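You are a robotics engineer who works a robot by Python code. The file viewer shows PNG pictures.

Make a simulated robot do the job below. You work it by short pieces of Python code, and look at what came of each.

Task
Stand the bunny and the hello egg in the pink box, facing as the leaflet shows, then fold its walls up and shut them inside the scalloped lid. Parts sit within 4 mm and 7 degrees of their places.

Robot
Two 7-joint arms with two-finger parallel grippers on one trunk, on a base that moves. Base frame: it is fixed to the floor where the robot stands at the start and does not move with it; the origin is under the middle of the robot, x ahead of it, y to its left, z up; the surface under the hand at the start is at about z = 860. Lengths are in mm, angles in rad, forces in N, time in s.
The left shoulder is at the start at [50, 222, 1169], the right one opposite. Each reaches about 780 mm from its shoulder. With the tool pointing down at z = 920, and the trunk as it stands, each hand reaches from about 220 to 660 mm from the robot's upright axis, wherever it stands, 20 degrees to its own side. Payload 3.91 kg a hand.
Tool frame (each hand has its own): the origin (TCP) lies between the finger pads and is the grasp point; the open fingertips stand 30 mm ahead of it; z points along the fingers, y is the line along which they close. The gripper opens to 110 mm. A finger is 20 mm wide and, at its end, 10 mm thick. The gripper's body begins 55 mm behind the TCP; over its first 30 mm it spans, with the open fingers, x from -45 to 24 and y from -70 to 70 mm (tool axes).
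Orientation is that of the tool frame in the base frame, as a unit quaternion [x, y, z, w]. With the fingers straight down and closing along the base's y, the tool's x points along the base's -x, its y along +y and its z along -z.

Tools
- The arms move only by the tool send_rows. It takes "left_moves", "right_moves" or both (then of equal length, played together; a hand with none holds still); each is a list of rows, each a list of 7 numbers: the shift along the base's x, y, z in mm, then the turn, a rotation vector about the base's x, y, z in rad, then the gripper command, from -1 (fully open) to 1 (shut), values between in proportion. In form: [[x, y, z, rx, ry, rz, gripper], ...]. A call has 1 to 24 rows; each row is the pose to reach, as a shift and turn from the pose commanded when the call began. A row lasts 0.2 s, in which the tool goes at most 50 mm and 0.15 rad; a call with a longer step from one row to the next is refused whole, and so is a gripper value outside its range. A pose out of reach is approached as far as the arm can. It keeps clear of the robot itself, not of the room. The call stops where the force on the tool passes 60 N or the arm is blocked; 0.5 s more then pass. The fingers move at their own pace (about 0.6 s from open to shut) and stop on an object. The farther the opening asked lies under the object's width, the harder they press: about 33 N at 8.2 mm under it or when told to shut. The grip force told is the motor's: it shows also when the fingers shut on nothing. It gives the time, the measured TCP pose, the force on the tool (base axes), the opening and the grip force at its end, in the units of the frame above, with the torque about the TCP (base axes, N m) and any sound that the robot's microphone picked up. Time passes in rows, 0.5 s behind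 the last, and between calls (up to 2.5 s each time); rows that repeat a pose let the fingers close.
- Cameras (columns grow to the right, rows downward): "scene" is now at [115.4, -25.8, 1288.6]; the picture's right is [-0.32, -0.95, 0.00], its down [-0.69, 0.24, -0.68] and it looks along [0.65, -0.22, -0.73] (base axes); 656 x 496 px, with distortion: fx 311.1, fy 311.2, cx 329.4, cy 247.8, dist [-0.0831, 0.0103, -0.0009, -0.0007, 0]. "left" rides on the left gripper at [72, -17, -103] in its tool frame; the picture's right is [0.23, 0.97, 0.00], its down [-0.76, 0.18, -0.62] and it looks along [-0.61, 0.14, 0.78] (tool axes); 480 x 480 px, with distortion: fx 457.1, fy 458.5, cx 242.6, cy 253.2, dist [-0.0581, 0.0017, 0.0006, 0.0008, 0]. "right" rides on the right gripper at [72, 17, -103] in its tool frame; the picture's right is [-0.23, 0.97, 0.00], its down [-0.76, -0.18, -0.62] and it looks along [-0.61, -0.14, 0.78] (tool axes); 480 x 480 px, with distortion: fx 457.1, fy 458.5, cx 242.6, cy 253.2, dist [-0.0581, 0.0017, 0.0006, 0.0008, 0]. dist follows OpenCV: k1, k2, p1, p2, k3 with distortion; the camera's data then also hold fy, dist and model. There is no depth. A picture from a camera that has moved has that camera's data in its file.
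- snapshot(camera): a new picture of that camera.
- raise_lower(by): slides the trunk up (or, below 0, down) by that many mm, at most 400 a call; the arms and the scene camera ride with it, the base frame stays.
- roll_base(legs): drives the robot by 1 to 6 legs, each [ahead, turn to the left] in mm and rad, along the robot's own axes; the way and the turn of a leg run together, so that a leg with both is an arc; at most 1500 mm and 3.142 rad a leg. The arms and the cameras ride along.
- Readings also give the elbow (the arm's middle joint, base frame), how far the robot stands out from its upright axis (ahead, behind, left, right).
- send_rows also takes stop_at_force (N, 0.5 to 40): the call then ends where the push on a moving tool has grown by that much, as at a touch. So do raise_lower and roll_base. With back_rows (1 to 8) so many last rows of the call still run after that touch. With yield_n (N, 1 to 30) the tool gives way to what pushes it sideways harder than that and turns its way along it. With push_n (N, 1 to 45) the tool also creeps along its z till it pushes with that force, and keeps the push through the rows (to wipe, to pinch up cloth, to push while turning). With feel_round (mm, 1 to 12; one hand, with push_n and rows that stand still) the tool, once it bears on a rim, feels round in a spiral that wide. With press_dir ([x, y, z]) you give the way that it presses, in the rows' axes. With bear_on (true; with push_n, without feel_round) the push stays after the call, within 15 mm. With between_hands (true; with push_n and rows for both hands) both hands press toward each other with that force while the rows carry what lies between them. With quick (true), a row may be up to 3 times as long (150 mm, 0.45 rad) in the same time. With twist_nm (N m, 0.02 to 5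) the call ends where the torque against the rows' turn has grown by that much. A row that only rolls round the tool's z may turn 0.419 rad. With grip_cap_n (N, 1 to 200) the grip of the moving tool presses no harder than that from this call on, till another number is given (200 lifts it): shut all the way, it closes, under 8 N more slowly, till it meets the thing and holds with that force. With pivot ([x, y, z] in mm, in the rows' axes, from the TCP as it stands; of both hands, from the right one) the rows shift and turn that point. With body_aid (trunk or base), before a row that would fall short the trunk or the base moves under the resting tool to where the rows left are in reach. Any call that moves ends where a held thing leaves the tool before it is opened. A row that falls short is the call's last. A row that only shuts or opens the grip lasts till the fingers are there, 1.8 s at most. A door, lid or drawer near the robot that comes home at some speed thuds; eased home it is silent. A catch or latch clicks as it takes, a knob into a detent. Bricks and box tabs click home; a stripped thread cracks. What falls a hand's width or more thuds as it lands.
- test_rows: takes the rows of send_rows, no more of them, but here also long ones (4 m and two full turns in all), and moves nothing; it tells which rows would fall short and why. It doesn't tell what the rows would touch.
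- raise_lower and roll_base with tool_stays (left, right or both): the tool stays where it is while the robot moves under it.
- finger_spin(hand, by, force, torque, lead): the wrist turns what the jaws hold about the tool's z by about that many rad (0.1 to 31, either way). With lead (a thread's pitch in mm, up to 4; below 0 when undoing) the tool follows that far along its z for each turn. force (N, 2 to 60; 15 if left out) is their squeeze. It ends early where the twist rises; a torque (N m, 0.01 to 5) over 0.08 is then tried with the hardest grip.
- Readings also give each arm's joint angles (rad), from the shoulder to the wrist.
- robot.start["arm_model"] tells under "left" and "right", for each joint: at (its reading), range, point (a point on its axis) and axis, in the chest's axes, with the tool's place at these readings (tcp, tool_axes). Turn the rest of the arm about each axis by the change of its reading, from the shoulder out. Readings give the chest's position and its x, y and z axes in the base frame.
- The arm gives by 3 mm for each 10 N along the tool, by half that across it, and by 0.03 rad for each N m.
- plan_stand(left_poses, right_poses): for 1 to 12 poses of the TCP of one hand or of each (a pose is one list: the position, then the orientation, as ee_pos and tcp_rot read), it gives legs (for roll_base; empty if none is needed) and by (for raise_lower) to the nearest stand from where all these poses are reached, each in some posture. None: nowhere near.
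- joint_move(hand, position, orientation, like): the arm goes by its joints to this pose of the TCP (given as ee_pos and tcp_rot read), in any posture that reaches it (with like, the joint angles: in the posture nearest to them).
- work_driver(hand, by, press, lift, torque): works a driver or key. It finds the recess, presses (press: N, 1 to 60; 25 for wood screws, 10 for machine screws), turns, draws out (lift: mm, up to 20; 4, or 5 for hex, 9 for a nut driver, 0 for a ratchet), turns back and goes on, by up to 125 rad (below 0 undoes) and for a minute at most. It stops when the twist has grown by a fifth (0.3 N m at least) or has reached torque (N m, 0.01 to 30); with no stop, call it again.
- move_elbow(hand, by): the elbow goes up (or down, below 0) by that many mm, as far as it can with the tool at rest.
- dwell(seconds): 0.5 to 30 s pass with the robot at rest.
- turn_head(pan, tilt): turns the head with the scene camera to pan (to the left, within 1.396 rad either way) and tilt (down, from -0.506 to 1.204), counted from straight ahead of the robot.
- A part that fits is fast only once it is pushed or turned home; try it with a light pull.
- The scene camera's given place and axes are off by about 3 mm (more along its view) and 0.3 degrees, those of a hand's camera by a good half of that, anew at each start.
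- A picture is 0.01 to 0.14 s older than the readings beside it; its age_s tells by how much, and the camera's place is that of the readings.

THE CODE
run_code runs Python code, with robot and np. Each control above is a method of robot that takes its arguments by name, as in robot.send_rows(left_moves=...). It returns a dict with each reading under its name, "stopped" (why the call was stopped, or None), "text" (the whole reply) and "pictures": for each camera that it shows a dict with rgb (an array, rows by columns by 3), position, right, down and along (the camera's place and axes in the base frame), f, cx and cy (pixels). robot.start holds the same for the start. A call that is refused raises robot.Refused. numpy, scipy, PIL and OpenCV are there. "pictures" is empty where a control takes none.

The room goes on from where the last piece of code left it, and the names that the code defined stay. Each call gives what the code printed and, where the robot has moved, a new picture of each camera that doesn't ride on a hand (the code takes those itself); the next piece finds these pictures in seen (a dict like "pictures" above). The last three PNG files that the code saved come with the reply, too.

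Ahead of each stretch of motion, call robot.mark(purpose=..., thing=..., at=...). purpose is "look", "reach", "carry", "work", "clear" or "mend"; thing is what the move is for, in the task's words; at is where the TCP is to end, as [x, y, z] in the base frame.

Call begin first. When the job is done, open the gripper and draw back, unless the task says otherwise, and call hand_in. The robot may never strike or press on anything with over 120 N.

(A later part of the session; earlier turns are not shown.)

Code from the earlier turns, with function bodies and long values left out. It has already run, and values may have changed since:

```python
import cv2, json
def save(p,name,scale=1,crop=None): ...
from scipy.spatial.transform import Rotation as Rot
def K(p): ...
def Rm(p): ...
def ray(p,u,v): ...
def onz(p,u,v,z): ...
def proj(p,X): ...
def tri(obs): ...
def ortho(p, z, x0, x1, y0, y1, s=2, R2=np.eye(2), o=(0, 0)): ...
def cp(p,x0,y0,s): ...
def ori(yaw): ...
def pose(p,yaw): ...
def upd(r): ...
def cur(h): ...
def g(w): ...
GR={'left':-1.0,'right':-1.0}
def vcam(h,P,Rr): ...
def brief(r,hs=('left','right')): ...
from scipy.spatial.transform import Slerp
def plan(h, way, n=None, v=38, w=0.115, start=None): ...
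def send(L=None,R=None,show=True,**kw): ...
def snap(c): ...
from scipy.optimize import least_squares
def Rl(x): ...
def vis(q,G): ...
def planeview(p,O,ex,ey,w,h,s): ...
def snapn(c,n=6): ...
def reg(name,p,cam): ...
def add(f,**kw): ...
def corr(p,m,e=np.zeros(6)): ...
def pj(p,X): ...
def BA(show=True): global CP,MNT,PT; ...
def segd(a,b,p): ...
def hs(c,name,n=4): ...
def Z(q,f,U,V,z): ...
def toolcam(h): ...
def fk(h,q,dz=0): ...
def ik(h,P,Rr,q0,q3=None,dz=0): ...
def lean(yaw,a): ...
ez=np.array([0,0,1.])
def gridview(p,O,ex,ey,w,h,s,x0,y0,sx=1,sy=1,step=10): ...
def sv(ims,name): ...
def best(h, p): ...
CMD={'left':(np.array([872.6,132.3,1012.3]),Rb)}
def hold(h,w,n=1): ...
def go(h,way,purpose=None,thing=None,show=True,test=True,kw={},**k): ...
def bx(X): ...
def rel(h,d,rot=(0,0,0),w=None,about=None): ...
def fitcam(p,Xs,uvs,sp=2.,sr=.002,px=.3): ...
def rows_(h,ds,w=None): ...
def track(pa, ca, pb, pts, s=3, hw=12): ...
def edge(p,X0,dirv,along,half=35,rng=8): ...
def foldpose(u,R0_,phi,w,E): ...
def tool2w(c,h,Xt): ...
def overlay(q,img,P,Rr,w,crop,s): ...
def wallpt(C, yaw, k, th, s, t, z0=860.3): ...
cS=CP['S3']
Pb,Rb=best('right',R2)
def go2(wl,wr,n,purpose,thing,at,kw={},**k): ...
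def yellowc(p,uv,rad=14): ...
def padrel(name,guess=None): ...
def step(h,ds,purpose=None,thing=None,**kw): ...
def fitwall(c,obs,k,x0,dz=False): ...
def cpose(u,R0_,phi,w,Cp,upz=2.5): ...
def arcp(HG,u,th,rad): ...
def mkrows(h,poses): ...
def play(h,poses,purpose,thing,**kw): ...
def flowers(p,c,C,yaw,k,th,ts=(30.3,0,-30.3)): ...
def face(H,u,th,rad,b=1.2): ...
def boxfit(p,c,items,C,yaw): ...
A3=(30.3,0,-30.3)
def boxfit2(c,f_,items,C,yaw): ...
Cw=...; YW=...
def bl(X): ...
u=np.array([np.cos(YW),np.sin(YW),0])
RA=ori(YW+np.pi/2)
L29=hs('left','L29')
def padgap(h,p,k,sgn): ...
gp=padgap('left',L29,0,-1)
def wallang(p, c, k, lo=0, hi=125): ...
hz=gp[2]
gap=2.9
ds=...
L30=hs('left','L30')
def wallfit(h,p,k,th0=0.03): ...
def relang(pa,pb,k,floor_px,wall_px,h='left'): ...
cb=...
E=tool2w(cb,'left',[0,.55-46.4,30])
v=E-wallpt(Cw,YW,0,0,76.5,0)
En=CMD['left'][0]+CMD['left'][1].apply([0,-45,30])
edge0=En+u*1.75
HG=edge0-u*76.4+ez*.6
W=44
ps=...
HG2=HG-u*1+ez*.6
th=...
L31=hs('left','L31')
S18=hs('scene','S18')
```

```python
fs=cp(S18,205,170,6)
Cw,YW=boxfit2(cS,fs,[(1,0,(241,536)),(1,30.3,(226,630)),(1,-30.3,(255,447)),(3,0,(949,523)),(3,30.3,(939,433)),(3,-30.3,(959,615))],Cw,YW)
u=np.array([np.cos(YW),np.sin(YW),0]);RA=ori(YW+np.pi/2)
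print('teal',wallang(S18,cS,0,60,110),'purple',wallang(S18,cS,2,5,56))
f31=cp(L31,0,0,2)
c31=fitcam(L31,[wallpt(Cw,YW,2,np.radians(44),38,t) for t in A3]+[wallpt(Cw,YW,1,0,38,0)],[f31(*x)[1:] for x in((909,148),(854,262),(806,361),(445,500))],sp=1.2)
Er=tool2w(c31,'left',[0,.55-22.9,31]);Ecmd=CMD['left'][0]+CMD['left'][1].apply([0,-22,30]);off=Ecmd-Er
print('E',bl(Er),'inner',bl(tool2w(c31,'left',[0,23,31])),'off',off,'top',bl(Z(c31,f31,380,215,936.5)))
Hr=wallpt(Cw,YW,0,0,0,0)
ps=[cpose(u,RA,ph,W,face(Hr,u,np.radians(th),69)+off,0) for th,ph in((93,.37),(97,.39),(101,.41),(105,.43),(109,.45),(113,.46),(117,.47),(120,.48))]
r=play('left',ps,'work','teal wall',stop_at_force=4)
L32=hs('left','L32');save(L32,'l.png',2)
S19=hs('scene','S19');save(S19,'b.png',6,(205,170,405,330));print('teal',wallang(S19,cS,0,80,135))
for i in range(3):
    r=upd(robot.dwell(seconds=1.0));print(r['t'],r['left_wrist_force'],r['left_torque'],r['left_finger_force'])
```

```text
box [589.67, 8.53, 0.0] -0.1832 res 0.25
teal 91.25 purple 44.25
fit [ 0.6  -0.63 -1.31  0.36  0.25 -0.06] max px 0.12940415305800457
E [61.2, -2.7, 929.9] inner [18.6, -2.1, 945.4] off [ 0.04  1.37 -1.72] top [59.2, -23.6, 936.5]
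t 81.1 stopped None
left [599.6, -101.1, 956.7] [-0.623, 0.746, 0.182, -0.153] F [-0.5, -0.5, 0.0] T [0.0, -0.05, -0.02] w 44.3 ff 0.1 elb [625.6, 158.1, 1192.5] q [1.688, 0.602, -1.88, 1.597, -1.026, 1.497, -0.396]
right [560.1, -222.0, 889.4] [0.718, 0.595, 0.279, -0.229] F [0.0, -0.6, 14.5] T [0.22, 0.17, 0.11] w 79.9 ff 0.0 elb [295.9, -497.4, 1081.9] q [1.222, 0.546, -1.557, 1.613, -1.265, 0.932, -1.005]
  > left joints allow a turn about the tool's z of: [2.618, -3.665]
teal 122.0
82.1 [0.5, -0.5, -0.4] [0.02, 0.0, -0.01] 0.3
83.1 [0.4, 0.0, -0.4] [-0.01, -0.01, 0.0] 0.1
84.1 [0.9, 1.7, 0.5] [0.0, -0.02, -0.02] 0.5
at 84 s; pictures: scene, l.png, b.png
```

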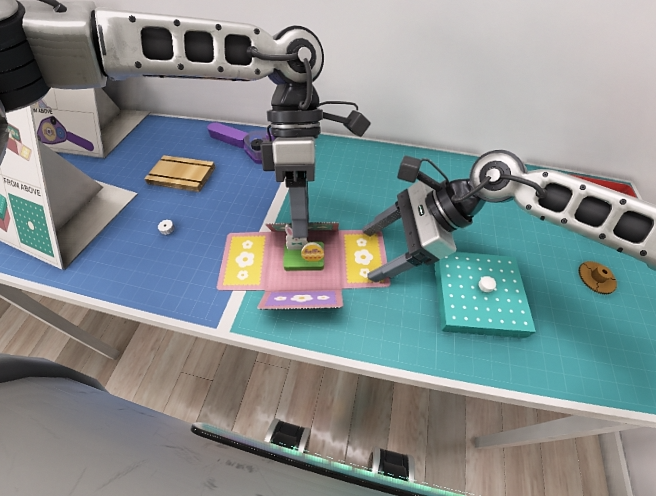

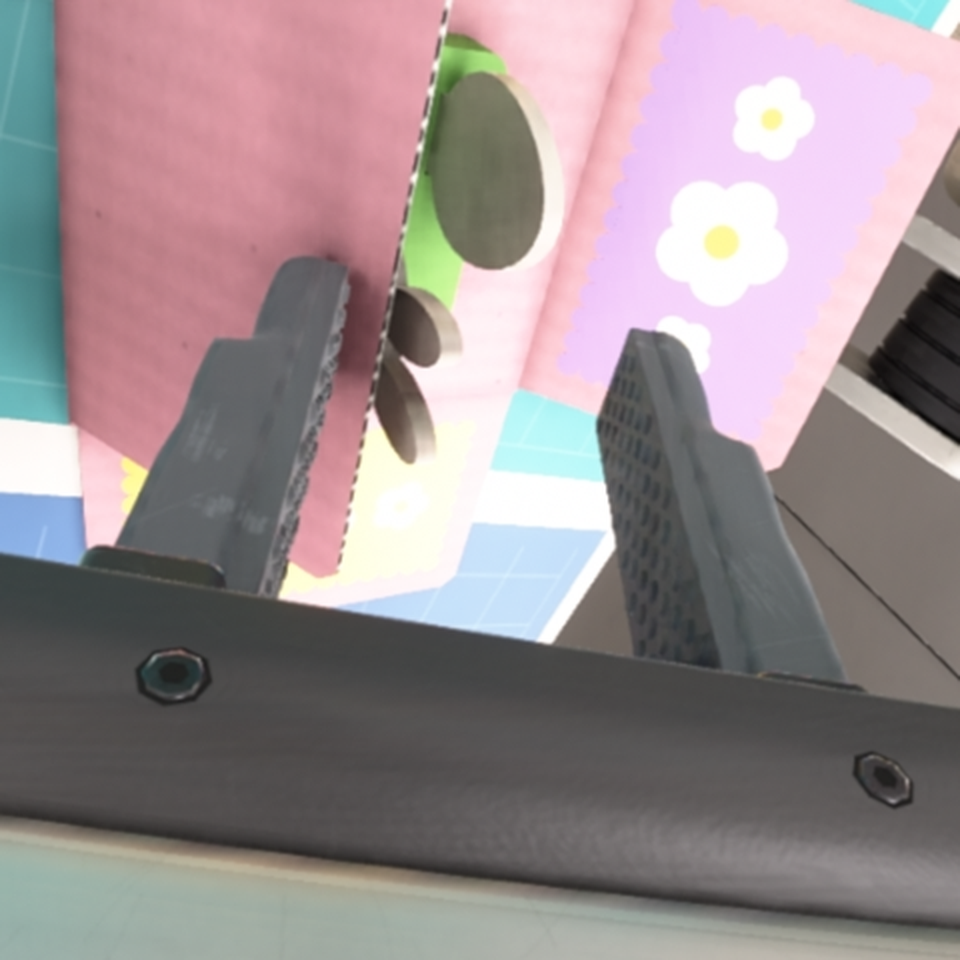

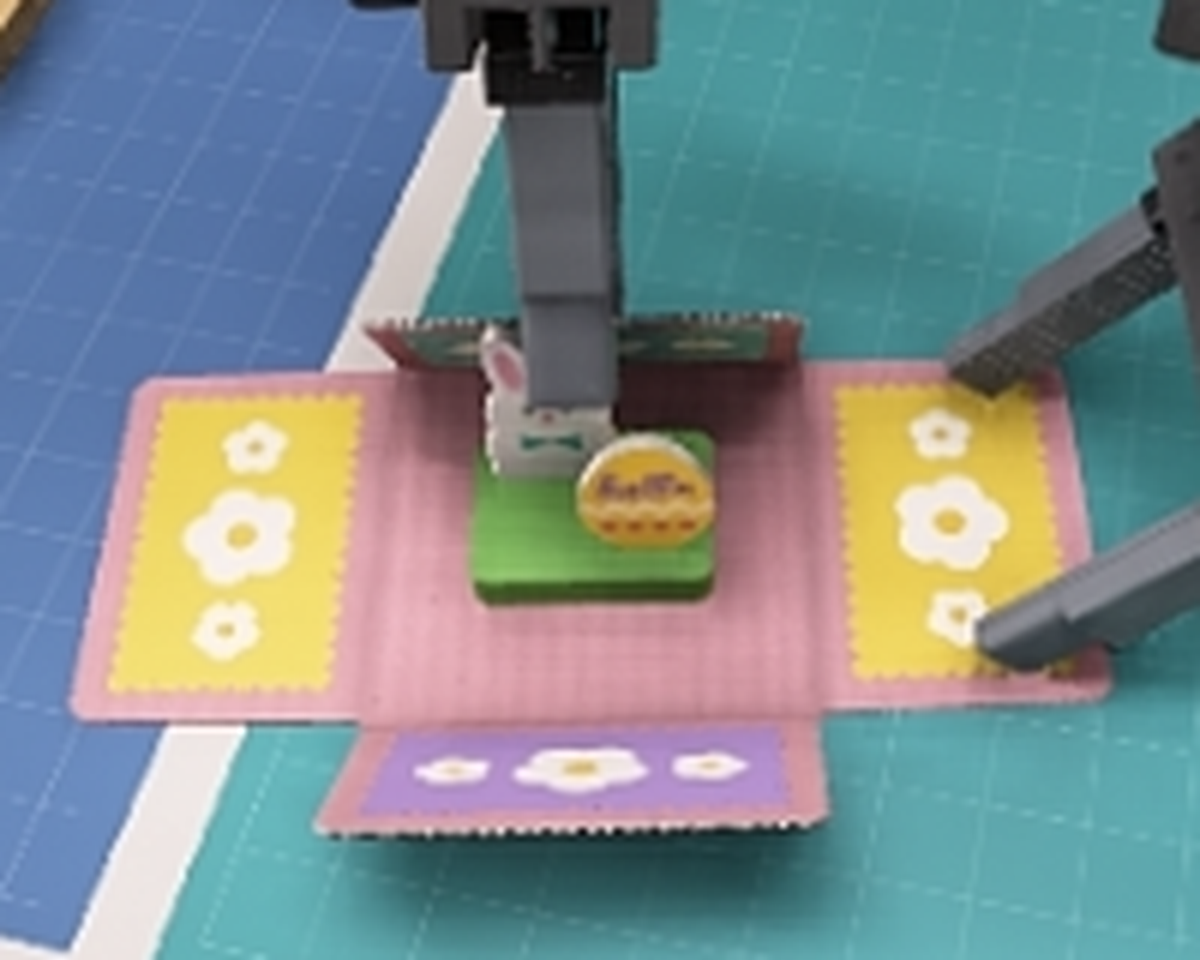

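```python
ps=[cpose(u,RA,ph,W,face(Hr,u,np.radians(th),70)+off,0) for th,ph in((115,.47),(107,.45),(99,.42),(91,.39),(85,.36))]
r=play('left',ps,'clear','teal wall')
L33=hs('left','L33');save(L33,'l.png',2)
S20=hs('scene','S20');save(S20,'b.png',6,(205,170,405,330));print('teal',wallang(S20,cS,0,60,135))
```

```text
t 85.6 stopped None
left [636.0, -108.3, 966.2] [-0.63, 0.756, 0.137, -0.115] F [0.5, 0.1, -1.3] T [-0.01, -0.01, -0.01] w 44.3 ff 0.0 elb [626.0, 152.0, 1203.5] q [1.717, 0.586, -1.873, 1.525, -1.1, 1.499, -0.435]
right [560.1, -222.0, 889.4] [0.718, 0.596, 0.278, -0.229] F [-0.6, -0.7, 14.2] T [0.18, 0.15, 0.06] w 79.9 ff 0.1 elb [295.9, -497.4, 1081.9] q [1.222, 0.546, -1.557, 1.613, -1.265, 0.932, -1.005]
  > left joints allow a turn about the tool's z of: [2.618, -3.665]
teal 86.25
at 86 s; pictures: scene, l.png, b.png
```

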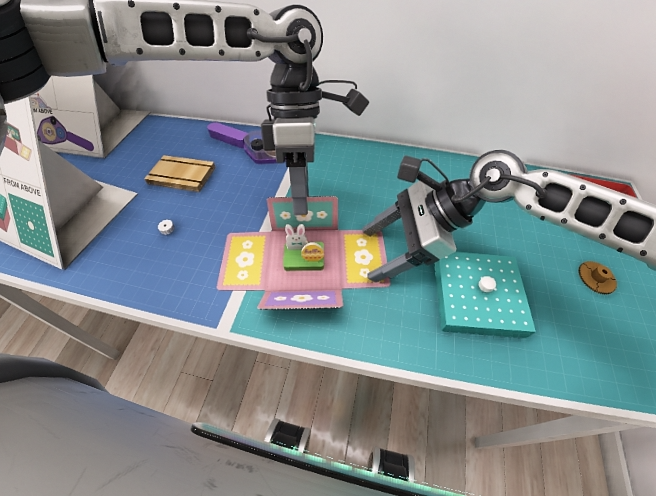

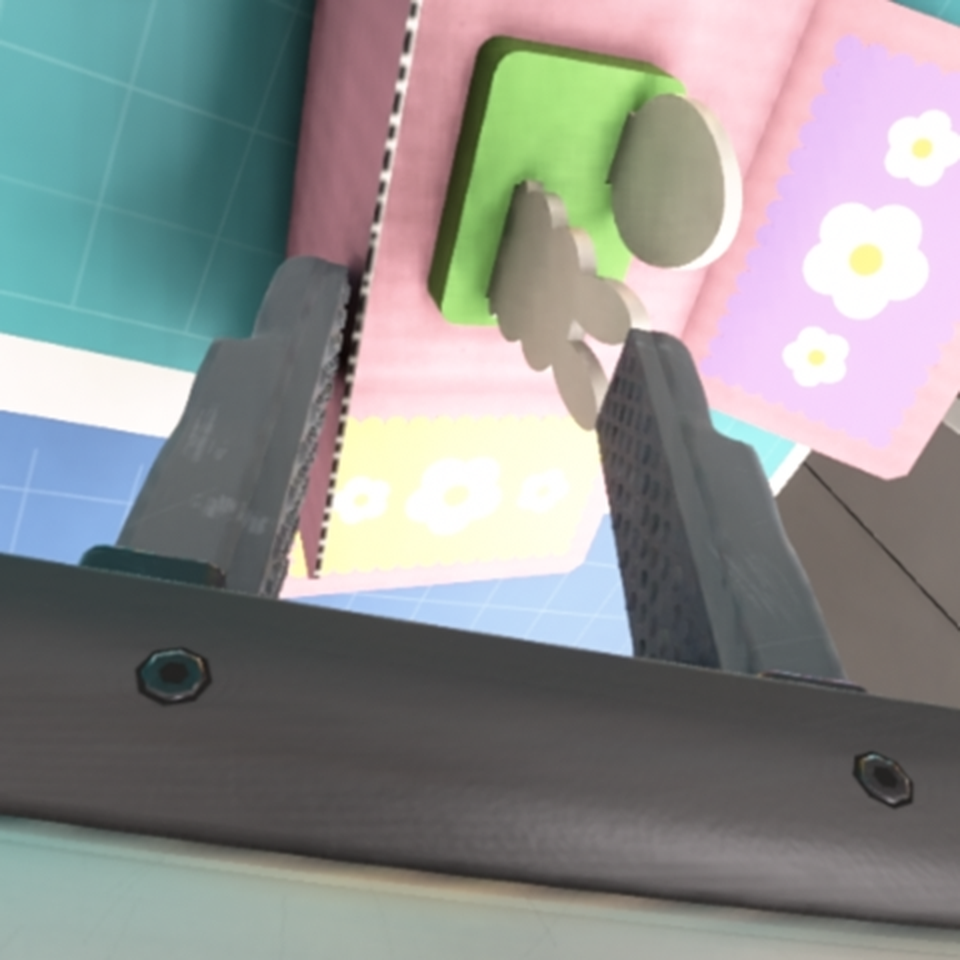

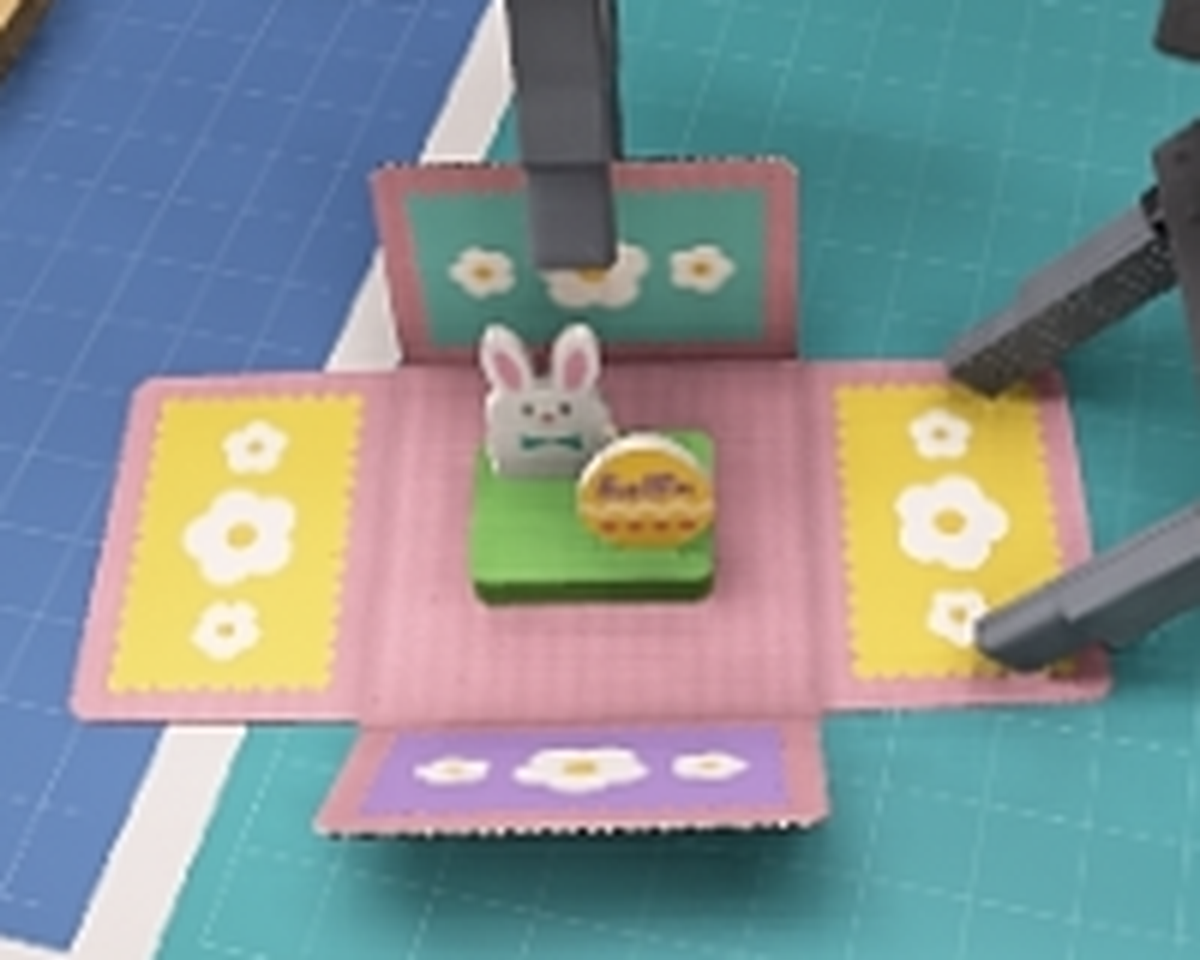

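```python
ps=[cpose(u,RA,ph,W,face(Hr,u,np.radians(th),rad)+off,0) for th,rad,ph in((79,70,.35),(72,71,.35),(65,72,.35),(59,73,.35))]
r=play('left',ps,'clear','teal wall')
L34=hs('left','L34');save(L34,'l.png',2)
S21=hs('scene','S21');save(S21,'b.png',6,(205,170,405,330));print('teal',wallang(S21,cS,0,30,135))
```

```text
t 86.8 stopped None
left [667.4, -113.3, 957.0] [-0.63, 0.757, 0.133, -0.114] F [0.0, 0.4, 0.4] T [0.0, 0.0, 0.05] w 44.3 ff 0.2 elb [628.6, 138.1, 1193.3] q [1.684, 0.536, -1.869, 1.368, -1.112, 1.527, -0.534]
right [560.1, -222.0, 889.4] [0.718, 0.595, 0.279, -0.229] F [-0.1, -0.8, 14.6] T [0.16, 0.15, 0.05] w 79.9 ff 0.0 elb [295.9, -497.4, 1081.9] q [1.222, 0.546, -1.557, 1.613, -1.265, 0.932, -1.005]
  > left joints allow a turn about the tool's z of: [2.443, -3.84]
teal 68.0
at 87 s; pictures: scene, l.png, b.png
```

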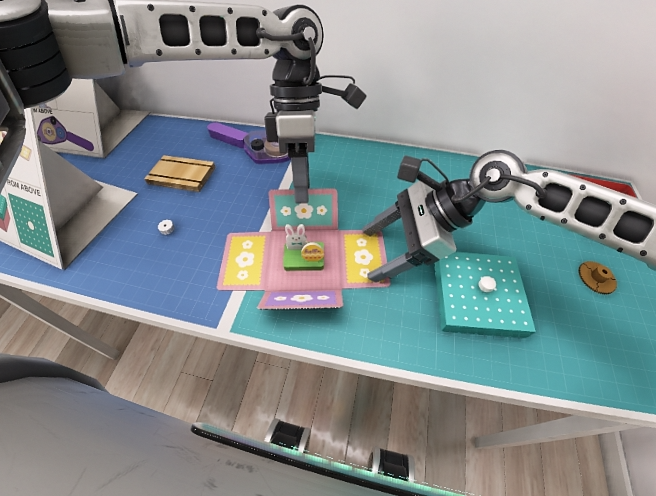

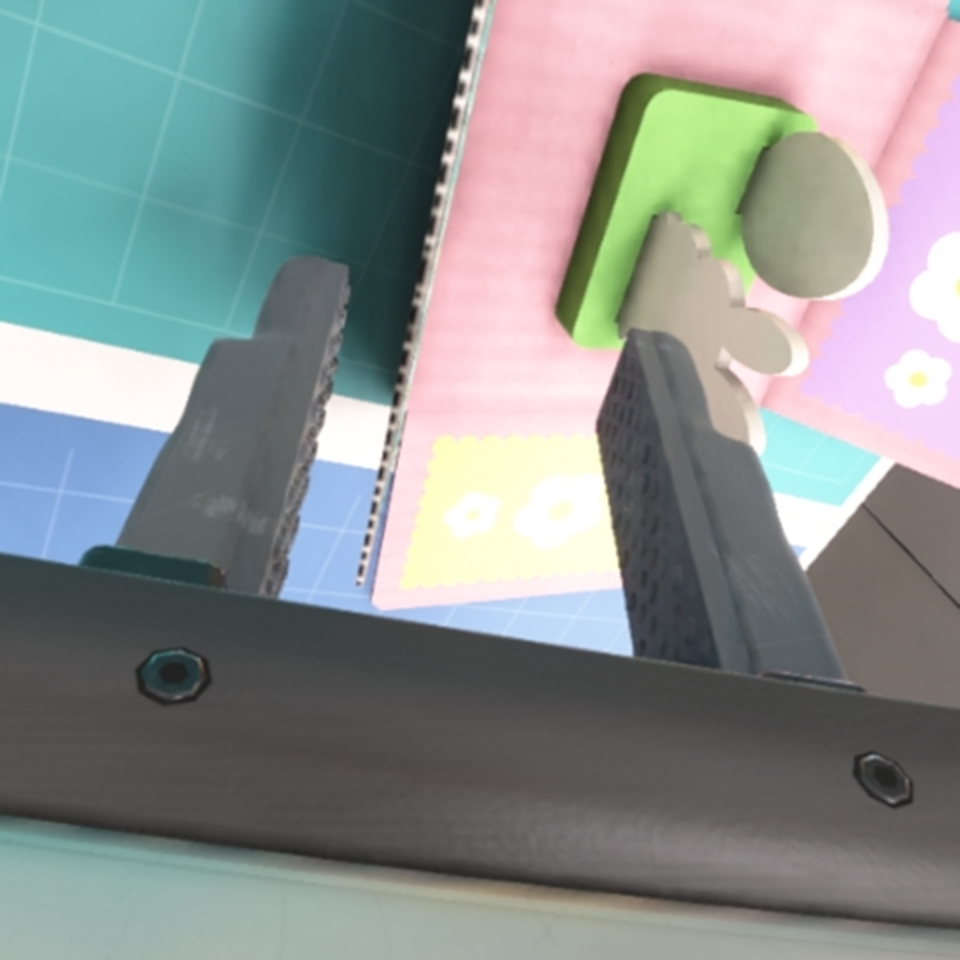

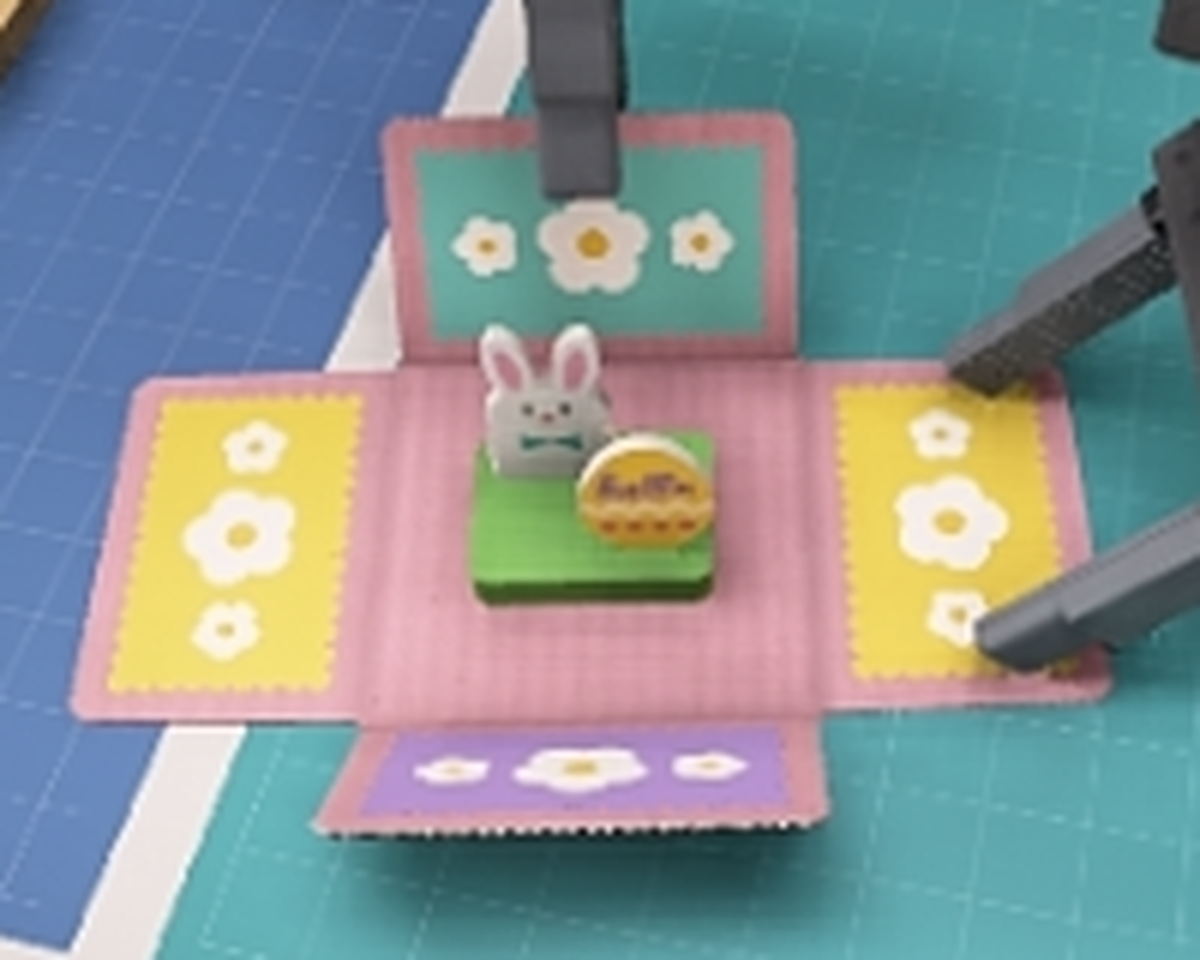

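```python
def uvec(k): an=YW+k*np.pi/2;return np.array([np.cos(an),np.sin(an),0])
ut=uvec(0);u=uvec(2);Hp=wallpt(Cw,YW,2,0,0,0);offp=np.array([.8,.9,-1.2])
P,Rr=CMD['left']
way=[(P+ez*28,Rr,W),(Cw+ez*1000,RA,W),cpose(u,RA,.22,W,Hp+u*60+ez*88,0),cpose(u,RA,.25,W,Hp+u*65+ez*60,0),cpose(u,RA,.26,W,Hp+u*61+ez*43,0)]
rows=plan('left',way,start=CMD['left'],v=27);ps=[(P+x[:3],Rot.from_rotvec(x[3:6])*Rr,W) for x in rows]
ps+=[cpose(u,RA,ph,W,face(Hp,u,np.radians(th),69)+offp,0) for th,ph in((44,.28),(55,.32),(68,.37),(81,.42),(94,.47),(106,.51),(115,.54),(120,.55),(122.5,.55))]
print(len(ps))
r=play('left',ps,'work','purple wall')
L35=hs('left','L35');save(L35,'l.png',2)
S22=hs('scene','S22');save(S22,'b.png',6,(205,170,405,330));print('purple',wallang(S22,cS,2,100,135),'teal',wallang(S22,cS,0,50,100))
```

```text
20
t 91.3 stopped None
left [562.2, -93.9, 956.8] [-0.615, 0.741, -0.21, 0.172] F [-0.5, 0.6, 0.4] T [0.0, 0.02, -0.02] w 44.3 ff 0.0 elb [614.7, 126.1, 1265.7] q [1.963, 0.464, -2.155, 2.384, -2.086, 1.368, 0.703]
right [560.0, -222.0, 889.5] [0.718, 0.595, 0.279, -0.229] F [-0.3, -0.3, 13.5] T [0.16, 0.16, 0.06] w 79.9 ff 0.1 elb [294.0, -497.5, 1079.9] q [1.223, 0.546, -1.555, 1.613, -1.265, 0.932, -1.004]
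  > left joints allow a turn about the tool's z of: [4.014, -2.793]
purple 121.5 teal 68.75
at 91 s; pictures: scene, l.png, b.png
```

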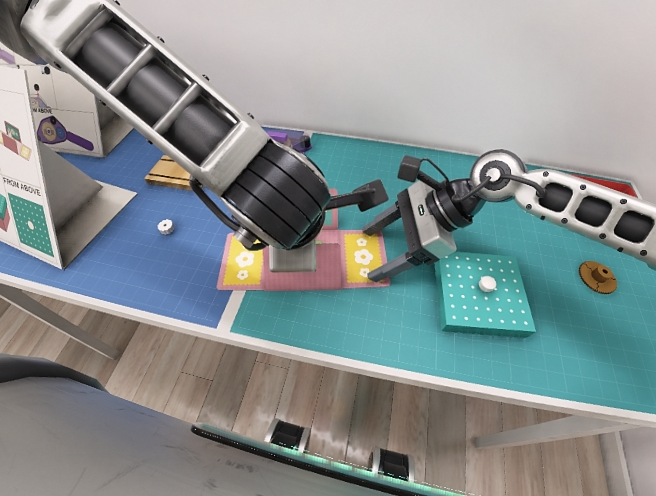

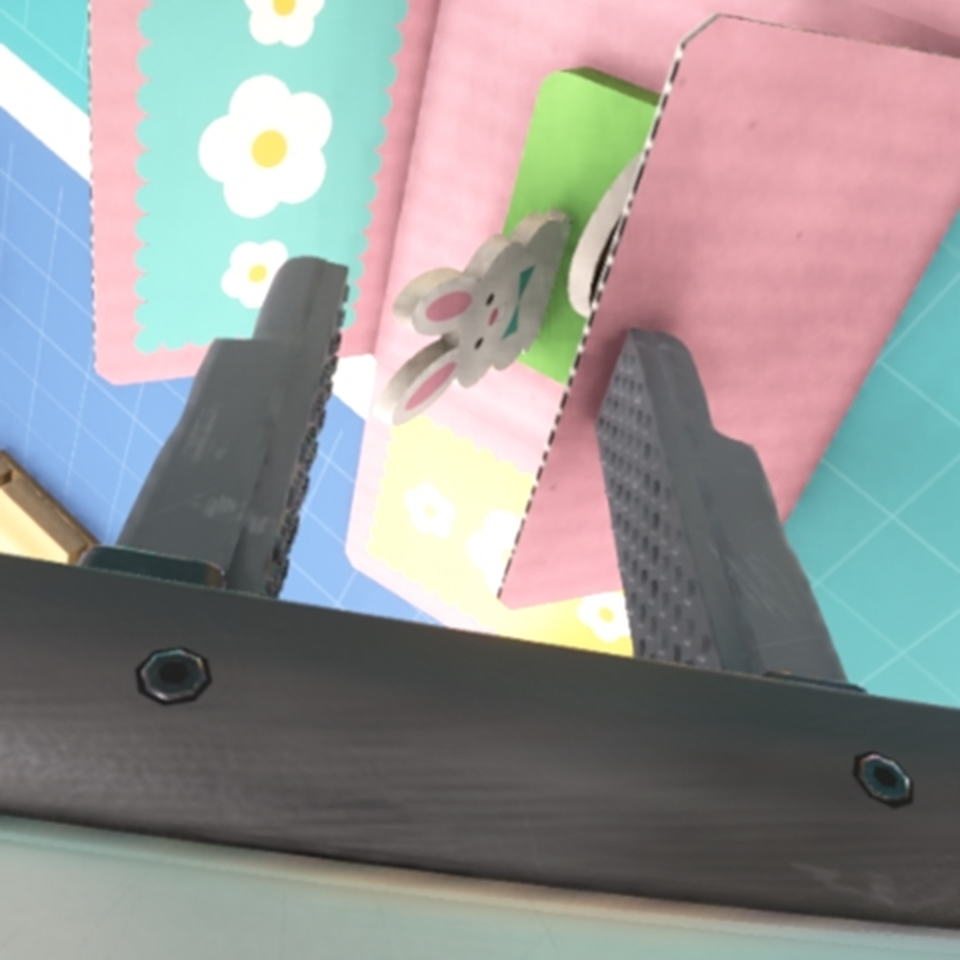

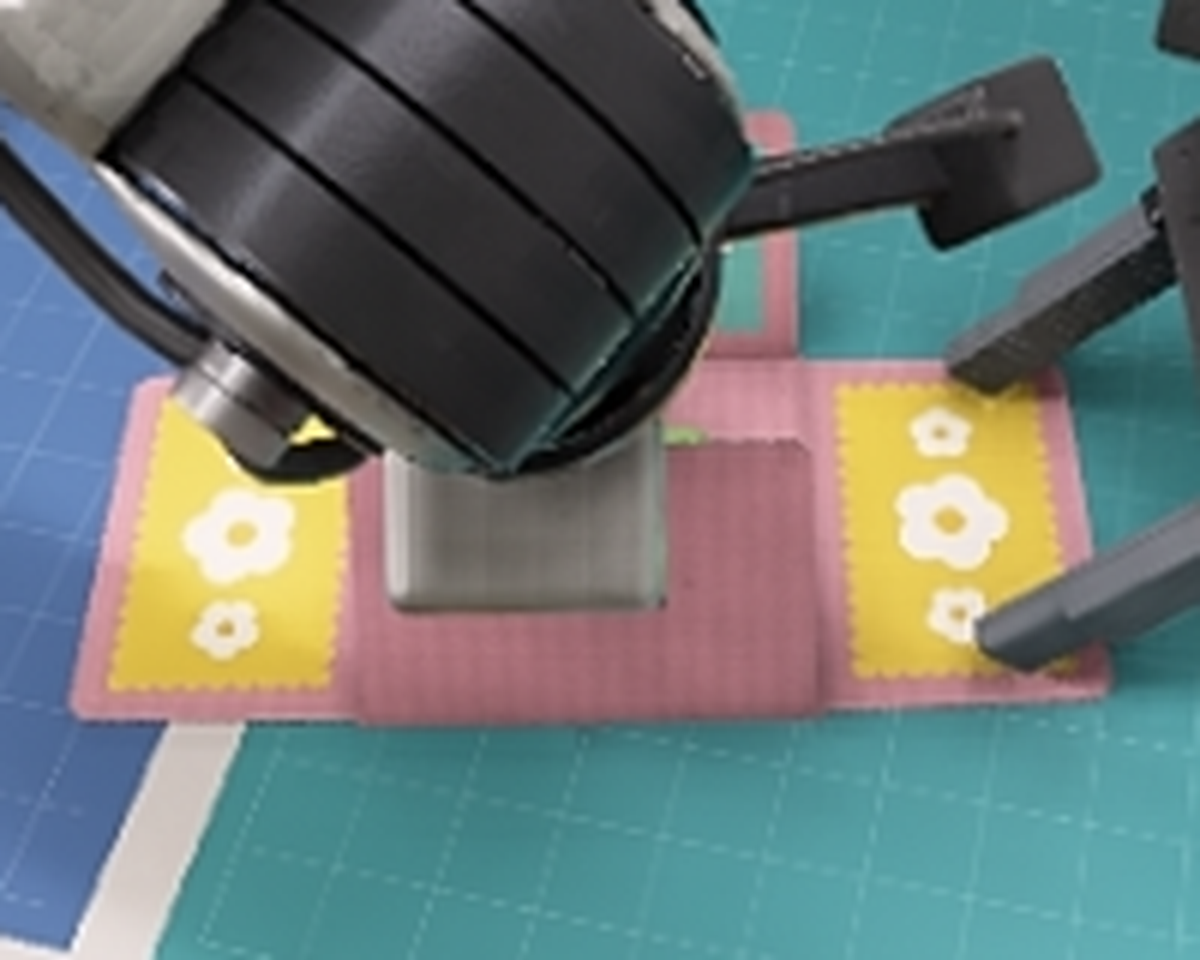

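```python
ps=[cpose(u,RA,ph,W,face(Hp,u,np.radians(th),rad)+offp,0) for th,rad,ph in((115,70,.54),(100,71,.49),(84,72,.43),(70,74,.37),(64,84,.32))]
u=uvec(1);RB=ori(YW+np.pi);W1=70
Ph,Rh,_=cpose(u,RB,.021,W1,Cw+u*(135.7+4)+ez*864.5+[.8,.9,0],0)
P,Rr,_=ps[-1]
sl=Slerp([0,1],Rot.concatenate([Rr,Rh]))
way=[(P+ez*22+u*35,sl(.2),48),(Ph+ez*88-uvec(0)*25,sl(.7),62),(Ph+ez*45,Rh,W1),(Ph,Rh,W1)]
rows=plan('left',way,start=(P,Rr),v=25,w=.125);ps+=[(P+x[:3],Rot.from_rotvec(x[3:6])*Rr,(1-x[6])*55) for x in rows];print(len(ps))
r=play('left',ps,'reach','left yellow wall')
L36=hs('left','L36');save(L36,'l.png',2)
S23=hs('scene','S23');save(S23,'b.png',6,(205,170,405,330));print('purple',wallang(S23,cS,2,61,100))
```

```text
21
t 93.4 stopped None
left [507.1, -45.6, 992.4] [0.766, -0.631, 0.096, -0.079] F [0.3, 0.6, -0.5] T [0.01, 0.0, 0.05] w 50.1 ff 0.0 elb [604.1, 186.4, 1274.7] q [2.053, 0.661, -1.991, 2.508, -1.632, 1.36, 0.88]
right [560.0, -222.0, 889.4] [0.718, 0.595, 0.279, -0.229] F [-1.3, -0.1, 13.9] T [0.18, 0.16, 0.06] w 79.9 ff 0.1 elb [294.0, -497.5, 1079.9] q [1.223, 0.546, -1.555, 1.614, -1.265, 0.932, -1.004]
  > left hand out of reach, approached as far as the arm can: row 9 (row 9: joint 4 at its end (1 is at the shoulder); short by 8.0 mm and 0.07 rad)
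  > left joints allow a turn about the tool's z of: [3.84, -2.094]
purple 61.0
at 93 s; pictures: scene, l.png, b.png
```

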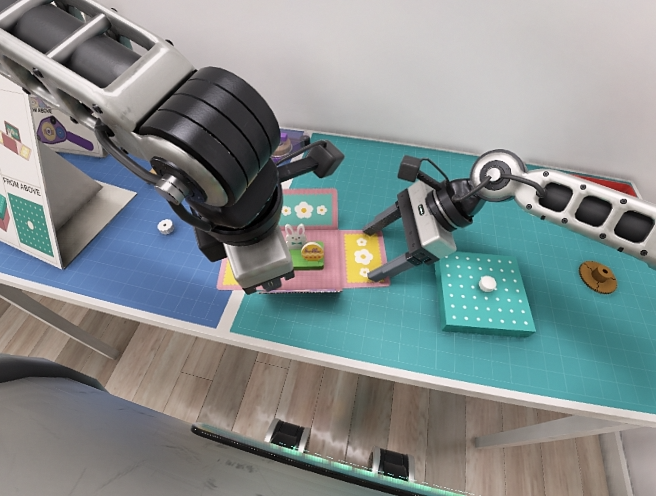

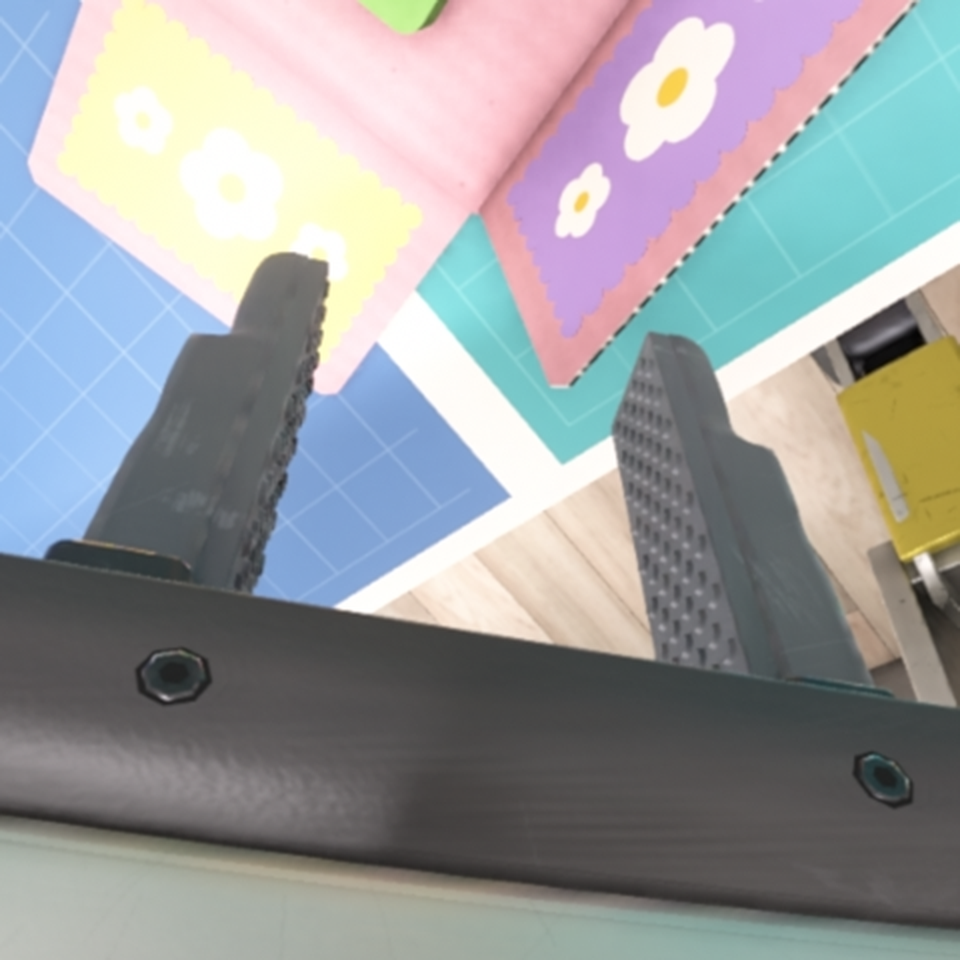

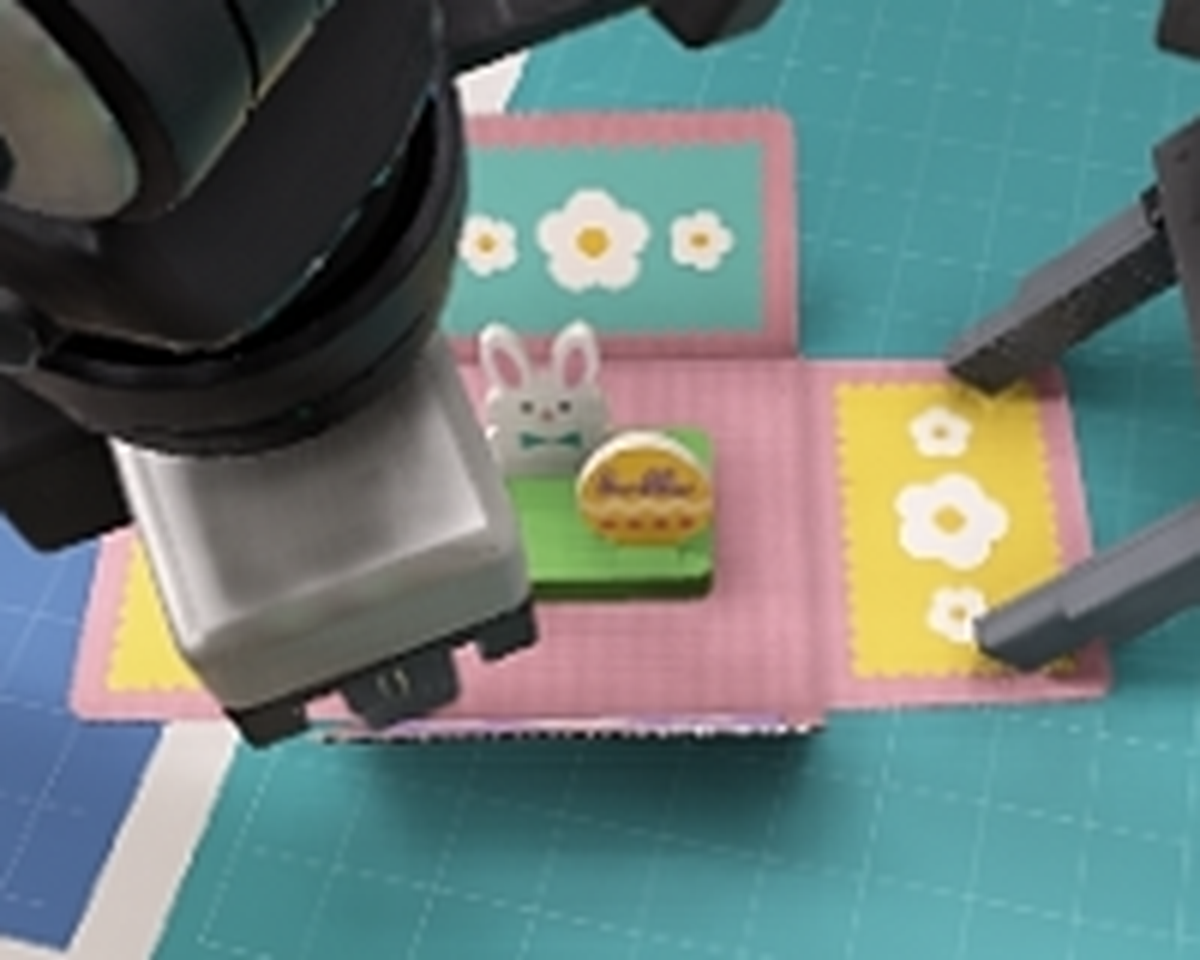

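```python
import datetime;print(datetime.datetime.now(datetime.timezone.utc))
print('purple',wallang(S23,cS,2,45,70),np.degrees(wallfit('left',L36,2,1.0)[3]))
Pb,Rb=best('left',L36);CMD['left']=((Pb+cur('left')[0])/2,Rb);GR['left']=g(50)
P,Rr=CMD['left'];sl=Slerp([0,1],Rot.concatenate([Rr,Rh]))
r=go('left',[(Ph+ez*85-uvec(0)*15-u*8,sl(.6),62),(Ph+ez*45,Rh,W1),(Ph+ez*6,Rh,W1)],'reach','left yellow wall',v=22,w=.12)
L37=hs('left','L37');save(L37,'l.png',2)
S24=hs('scene','S24');save(S24,'b.png',6,(205,170,405,330))
print(best('left',L37)[0],(best('left',L37)[1]*Rh.inv()).as_rotvec()*1000)
```

```text
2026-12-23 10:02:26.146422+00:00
code41:10: RuntimeWarning: invalid value encountered in divide
  Y,X=np.mgrid[0:im.shape[0],0:im.shape[1]];uv=np.array([(X[ys,xs]*w_).sum(),(Y[ys,xs]*w_).sum()])/w_.sum()
code41:8: RuntimeWarning: invalid value encountered in cast
  x0,y0=np.round(uv).astype(int);xs=slice(max(0,x0-rad),x0+rad+1);ys=slice(max(0,y0-rad),y0+rad+1)
code41:8: RuntimeWarning: overflow encountered in scalar subtract
  x0,y0=np.round(uv).astype(int);xs=slice(max(0,x0-rad),x0+rad+1);ys=slice(max(0,y0-rad),y0+rad+1)
Traceback (most recent call last):
  File "code61", line 3, in <module>
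    print('purple',wallang(S23,cS,2,45,70),np.degrees(wallfit('left',L36,2,1.0)[3]))
                                                      ~~~~~~~^^^^^^^^^^^^^^^^^^
  File "code53", line 8, in wallfit
    c=corr(p,MNT[h]);ob=flowers(p,c,Cw,YW,k,th0)
                        ~~~~~~~^^^^^^^^^^^^^^^^^
  File "code49", line 6, in flowers
    out.append(((38,t),yellowc(p,uv,r_)))
                       ~~~~~~~^^^^^^^^^
  File "code41", line 9, in yellowc
    w_=np.clip(im[ys,xs,0]-im[ys,xs,2]-12,0,None);w_=np.clip(w_/(w_.max()*.7+1e-6),0,1)
                                                                 ~~~~~~^^
ValueError: zero-size array to reduction operation maximum which has no identity
at 93 s; pictures: none, as the robot has not moved
```

```python
print('purple',wallang(S23,cS,2,45,70))
Pb,Rb=best('left',L36);CMD['left']=((Pb+cur('left')[0])/2,Rb);GR['left']=g(50)
P,Rr=CMD['left'];sl=Slerp([0,1],Rot.concatenate([Rr,Rh]))
r=go('left',[(Ph+ez*85-uvec(0)*15-u*8,sl(.6),62),(Ph+ez*45,Rh,W1),(Ph+ez*10,Rh,W1)],'reach','left yellow wall',v=22,w=.12)
L37=hs('left','L37');save(L37,'l.png',2)
S24=hs('scene','S24');save(S24,'b.png',6,(205,170,405,330))
print(best('left',L37)[0],(best('left',L37)[1]*Rh.inv()).as_rotvec()*1000)
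```

```text
purple 59.75
t 96.4 stopped None
left [601.1, 7.0, 905.0] [0.996, -0.091, -0.002, 0.011] F [-0.2, 0.0, -0.2] T [0.0, -0.05, 0.03] w 69.2 ff 0.1 elb [590.4, 278.0, 1205.5] q [1.843, 1.018, -2.173, 2.176, -1.662, 1.162, 1.408]
  > left joints allow a turn about the tool's z of: [4.363, -1.571]
cmd [601.27   4.98 905.23] rows 13
[601.32   5.9  904.97] [-3.45  0.88 -0.94]
at 96 s; pictures: scene, l.png, b.png
```

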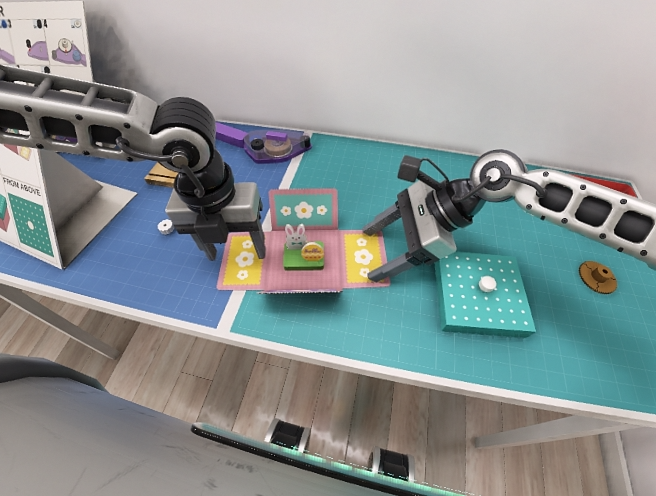

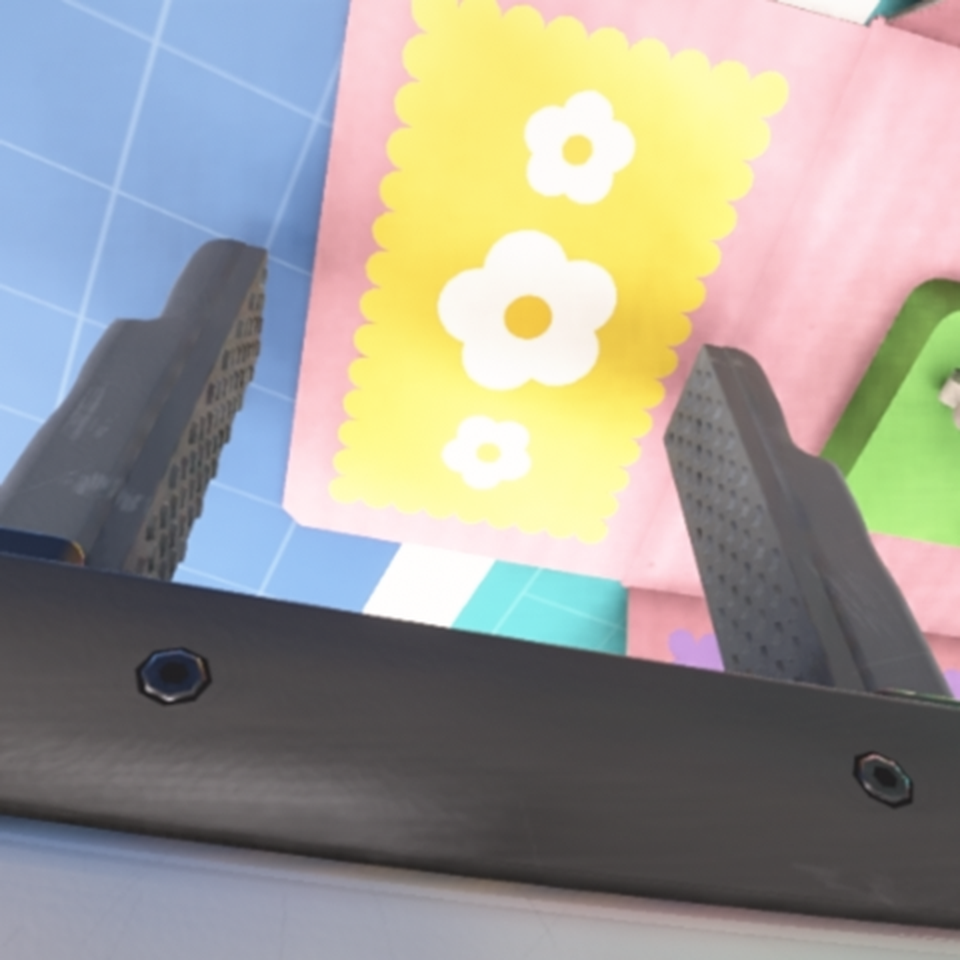

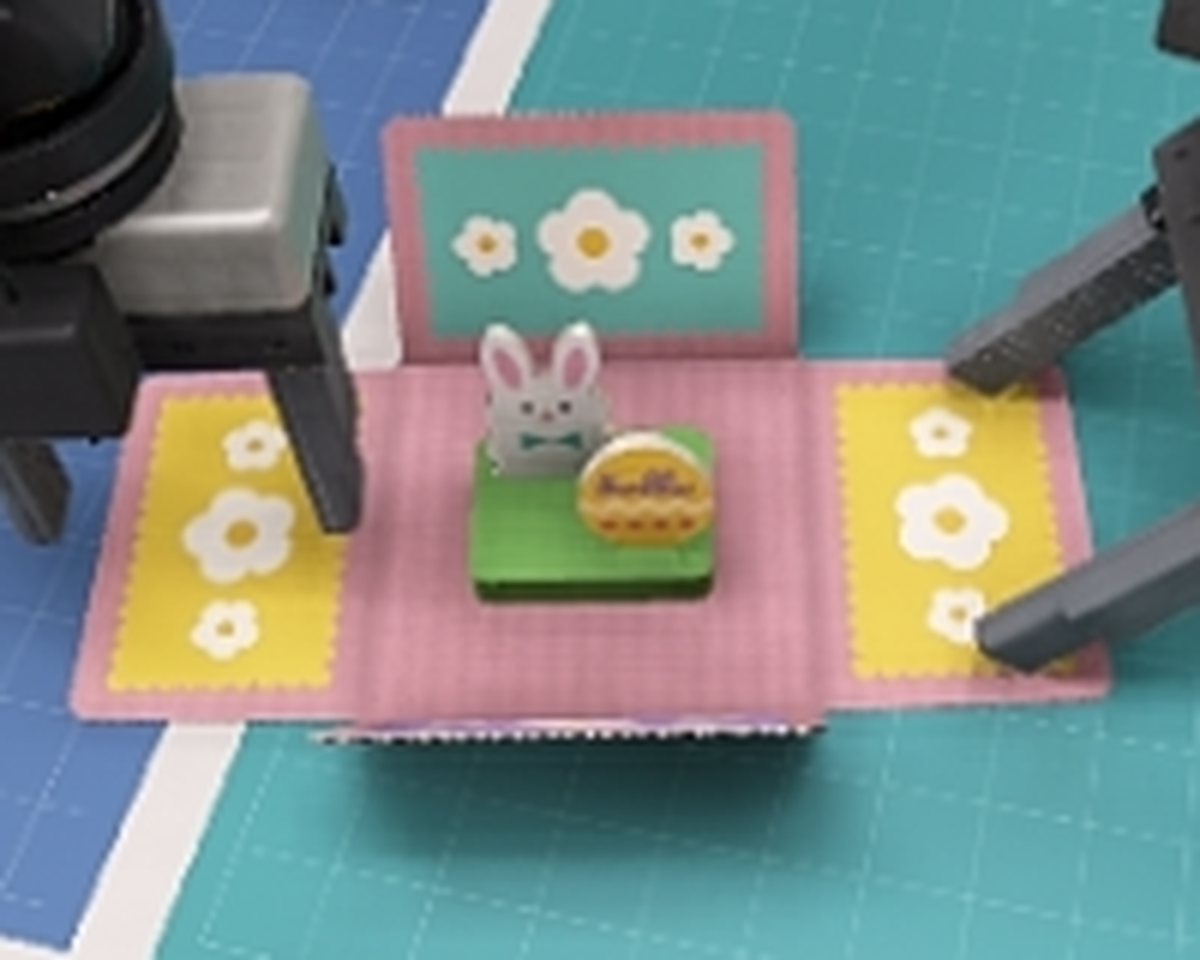

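```python
def pop(h,p,k,sgn,thing):
    gap,side,hz,tl=padgap(h,p,k,sgn);u=uvec(k);assert 1.5<gap<9 and 2<hz<20
    m=max(0,gap-3)
    ds=[-ez*hz*.35-u*m*.5,-ez*hz*.75-u*m,-ez*(hz-.2)-u*m,-ez*(hz+1.1)-u*(m+.8),-ez*(hz+1.1)-u*gap,-ez*(hz+.9)-u*(gap+2),-ez*(hz+.5)-u*(gap+3.0),-ez*(hz-1.5)-u*(gap+3.2),-ez*(hz-5)-u*(gap+3.4),-ez*(hz-10)-u*(gap+3.9)]
    step(h,ds,'work',thing);return gap,hz
pop('left',L37,1,-1,'left yellow wall')
L38=hs('left','L38');save(L38,'l.png',2)
S25=hs('scene','S25');sv([cv2.resize(x['rgb'][222:297,195:280],None,fx=8,fy=8,interpolation=cv2.INTER_CUBIC) for x in(S24,S25)],'b.png')
print(wallang(S24,cS,1,-5,15),wallang(S25,cS,1,-5,15))
th,cb=relang(L37,L38,1,[(880,20,860.3),(625,583,860.3),(925,283,861),(940,320,872.7)],[(577,149),(528,317),(489,453),(778,82),(597,533),(338,492),(292,517),(385,215),(358,370)])
E=tool2w(cb,'left',[0,.55-36,30]);v=E-wallpt(Cw,YW,1,0,76.5,0);print('pad out',v@u,'height',E[2]-861.05,'edge h',76*np.sin(th))
```

```text
fit [-0.47  0.55 -0.18 -0.25  0.54 -0.84] max px 0.282700647525445
gap 6.89 side 0.41 height 14.05 tilt 0.0246
t 98.8 stopped None
left [599.6, -4.9, 902.5] [0.996, -0.092, -0.002, 0.011] F [-0.3, 0.0, 0.7] T [0.02, 0.0, -0.02] w 69.2 ff 0.1 elb [597.8, 264.0, 1199.6] q [1.817, 0.974, -2.155, 2.162, -1.665, 1.157, 1.44]
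right [560.0, -222.2, 889.4] [0.718, 0.595, 0.278, -0.23] F [-0.9, -0.5, 15.1] T [0.21, 0.14, 0.06] w 79.9 ff 0.0 elb [294.0, -497.5, 1079.9] q [1.223, 0.546, -1.557, 1.614, -1.267, 0.93, -1.002]
  > left joints allow a turn about the tool's z of: [4.363, -1.571]
0.25 -1.5
fit [-0.24  0.29 -0.1  -0.17  0.59 -0.82] max px 0.2857187999872224
[0.92, 0.99, 0.97, 0.49, 1.0, 1.0, 1.0, 0.98, 0.99, 0.99, 1.0, 0.98, 0.99]
deg 0.17 res 16.02
pad out -4.148114607404769 height 11.097211524503791 edge h 0.2200513222390167
at 99 s; pictures: scene, l.png, b.png
```

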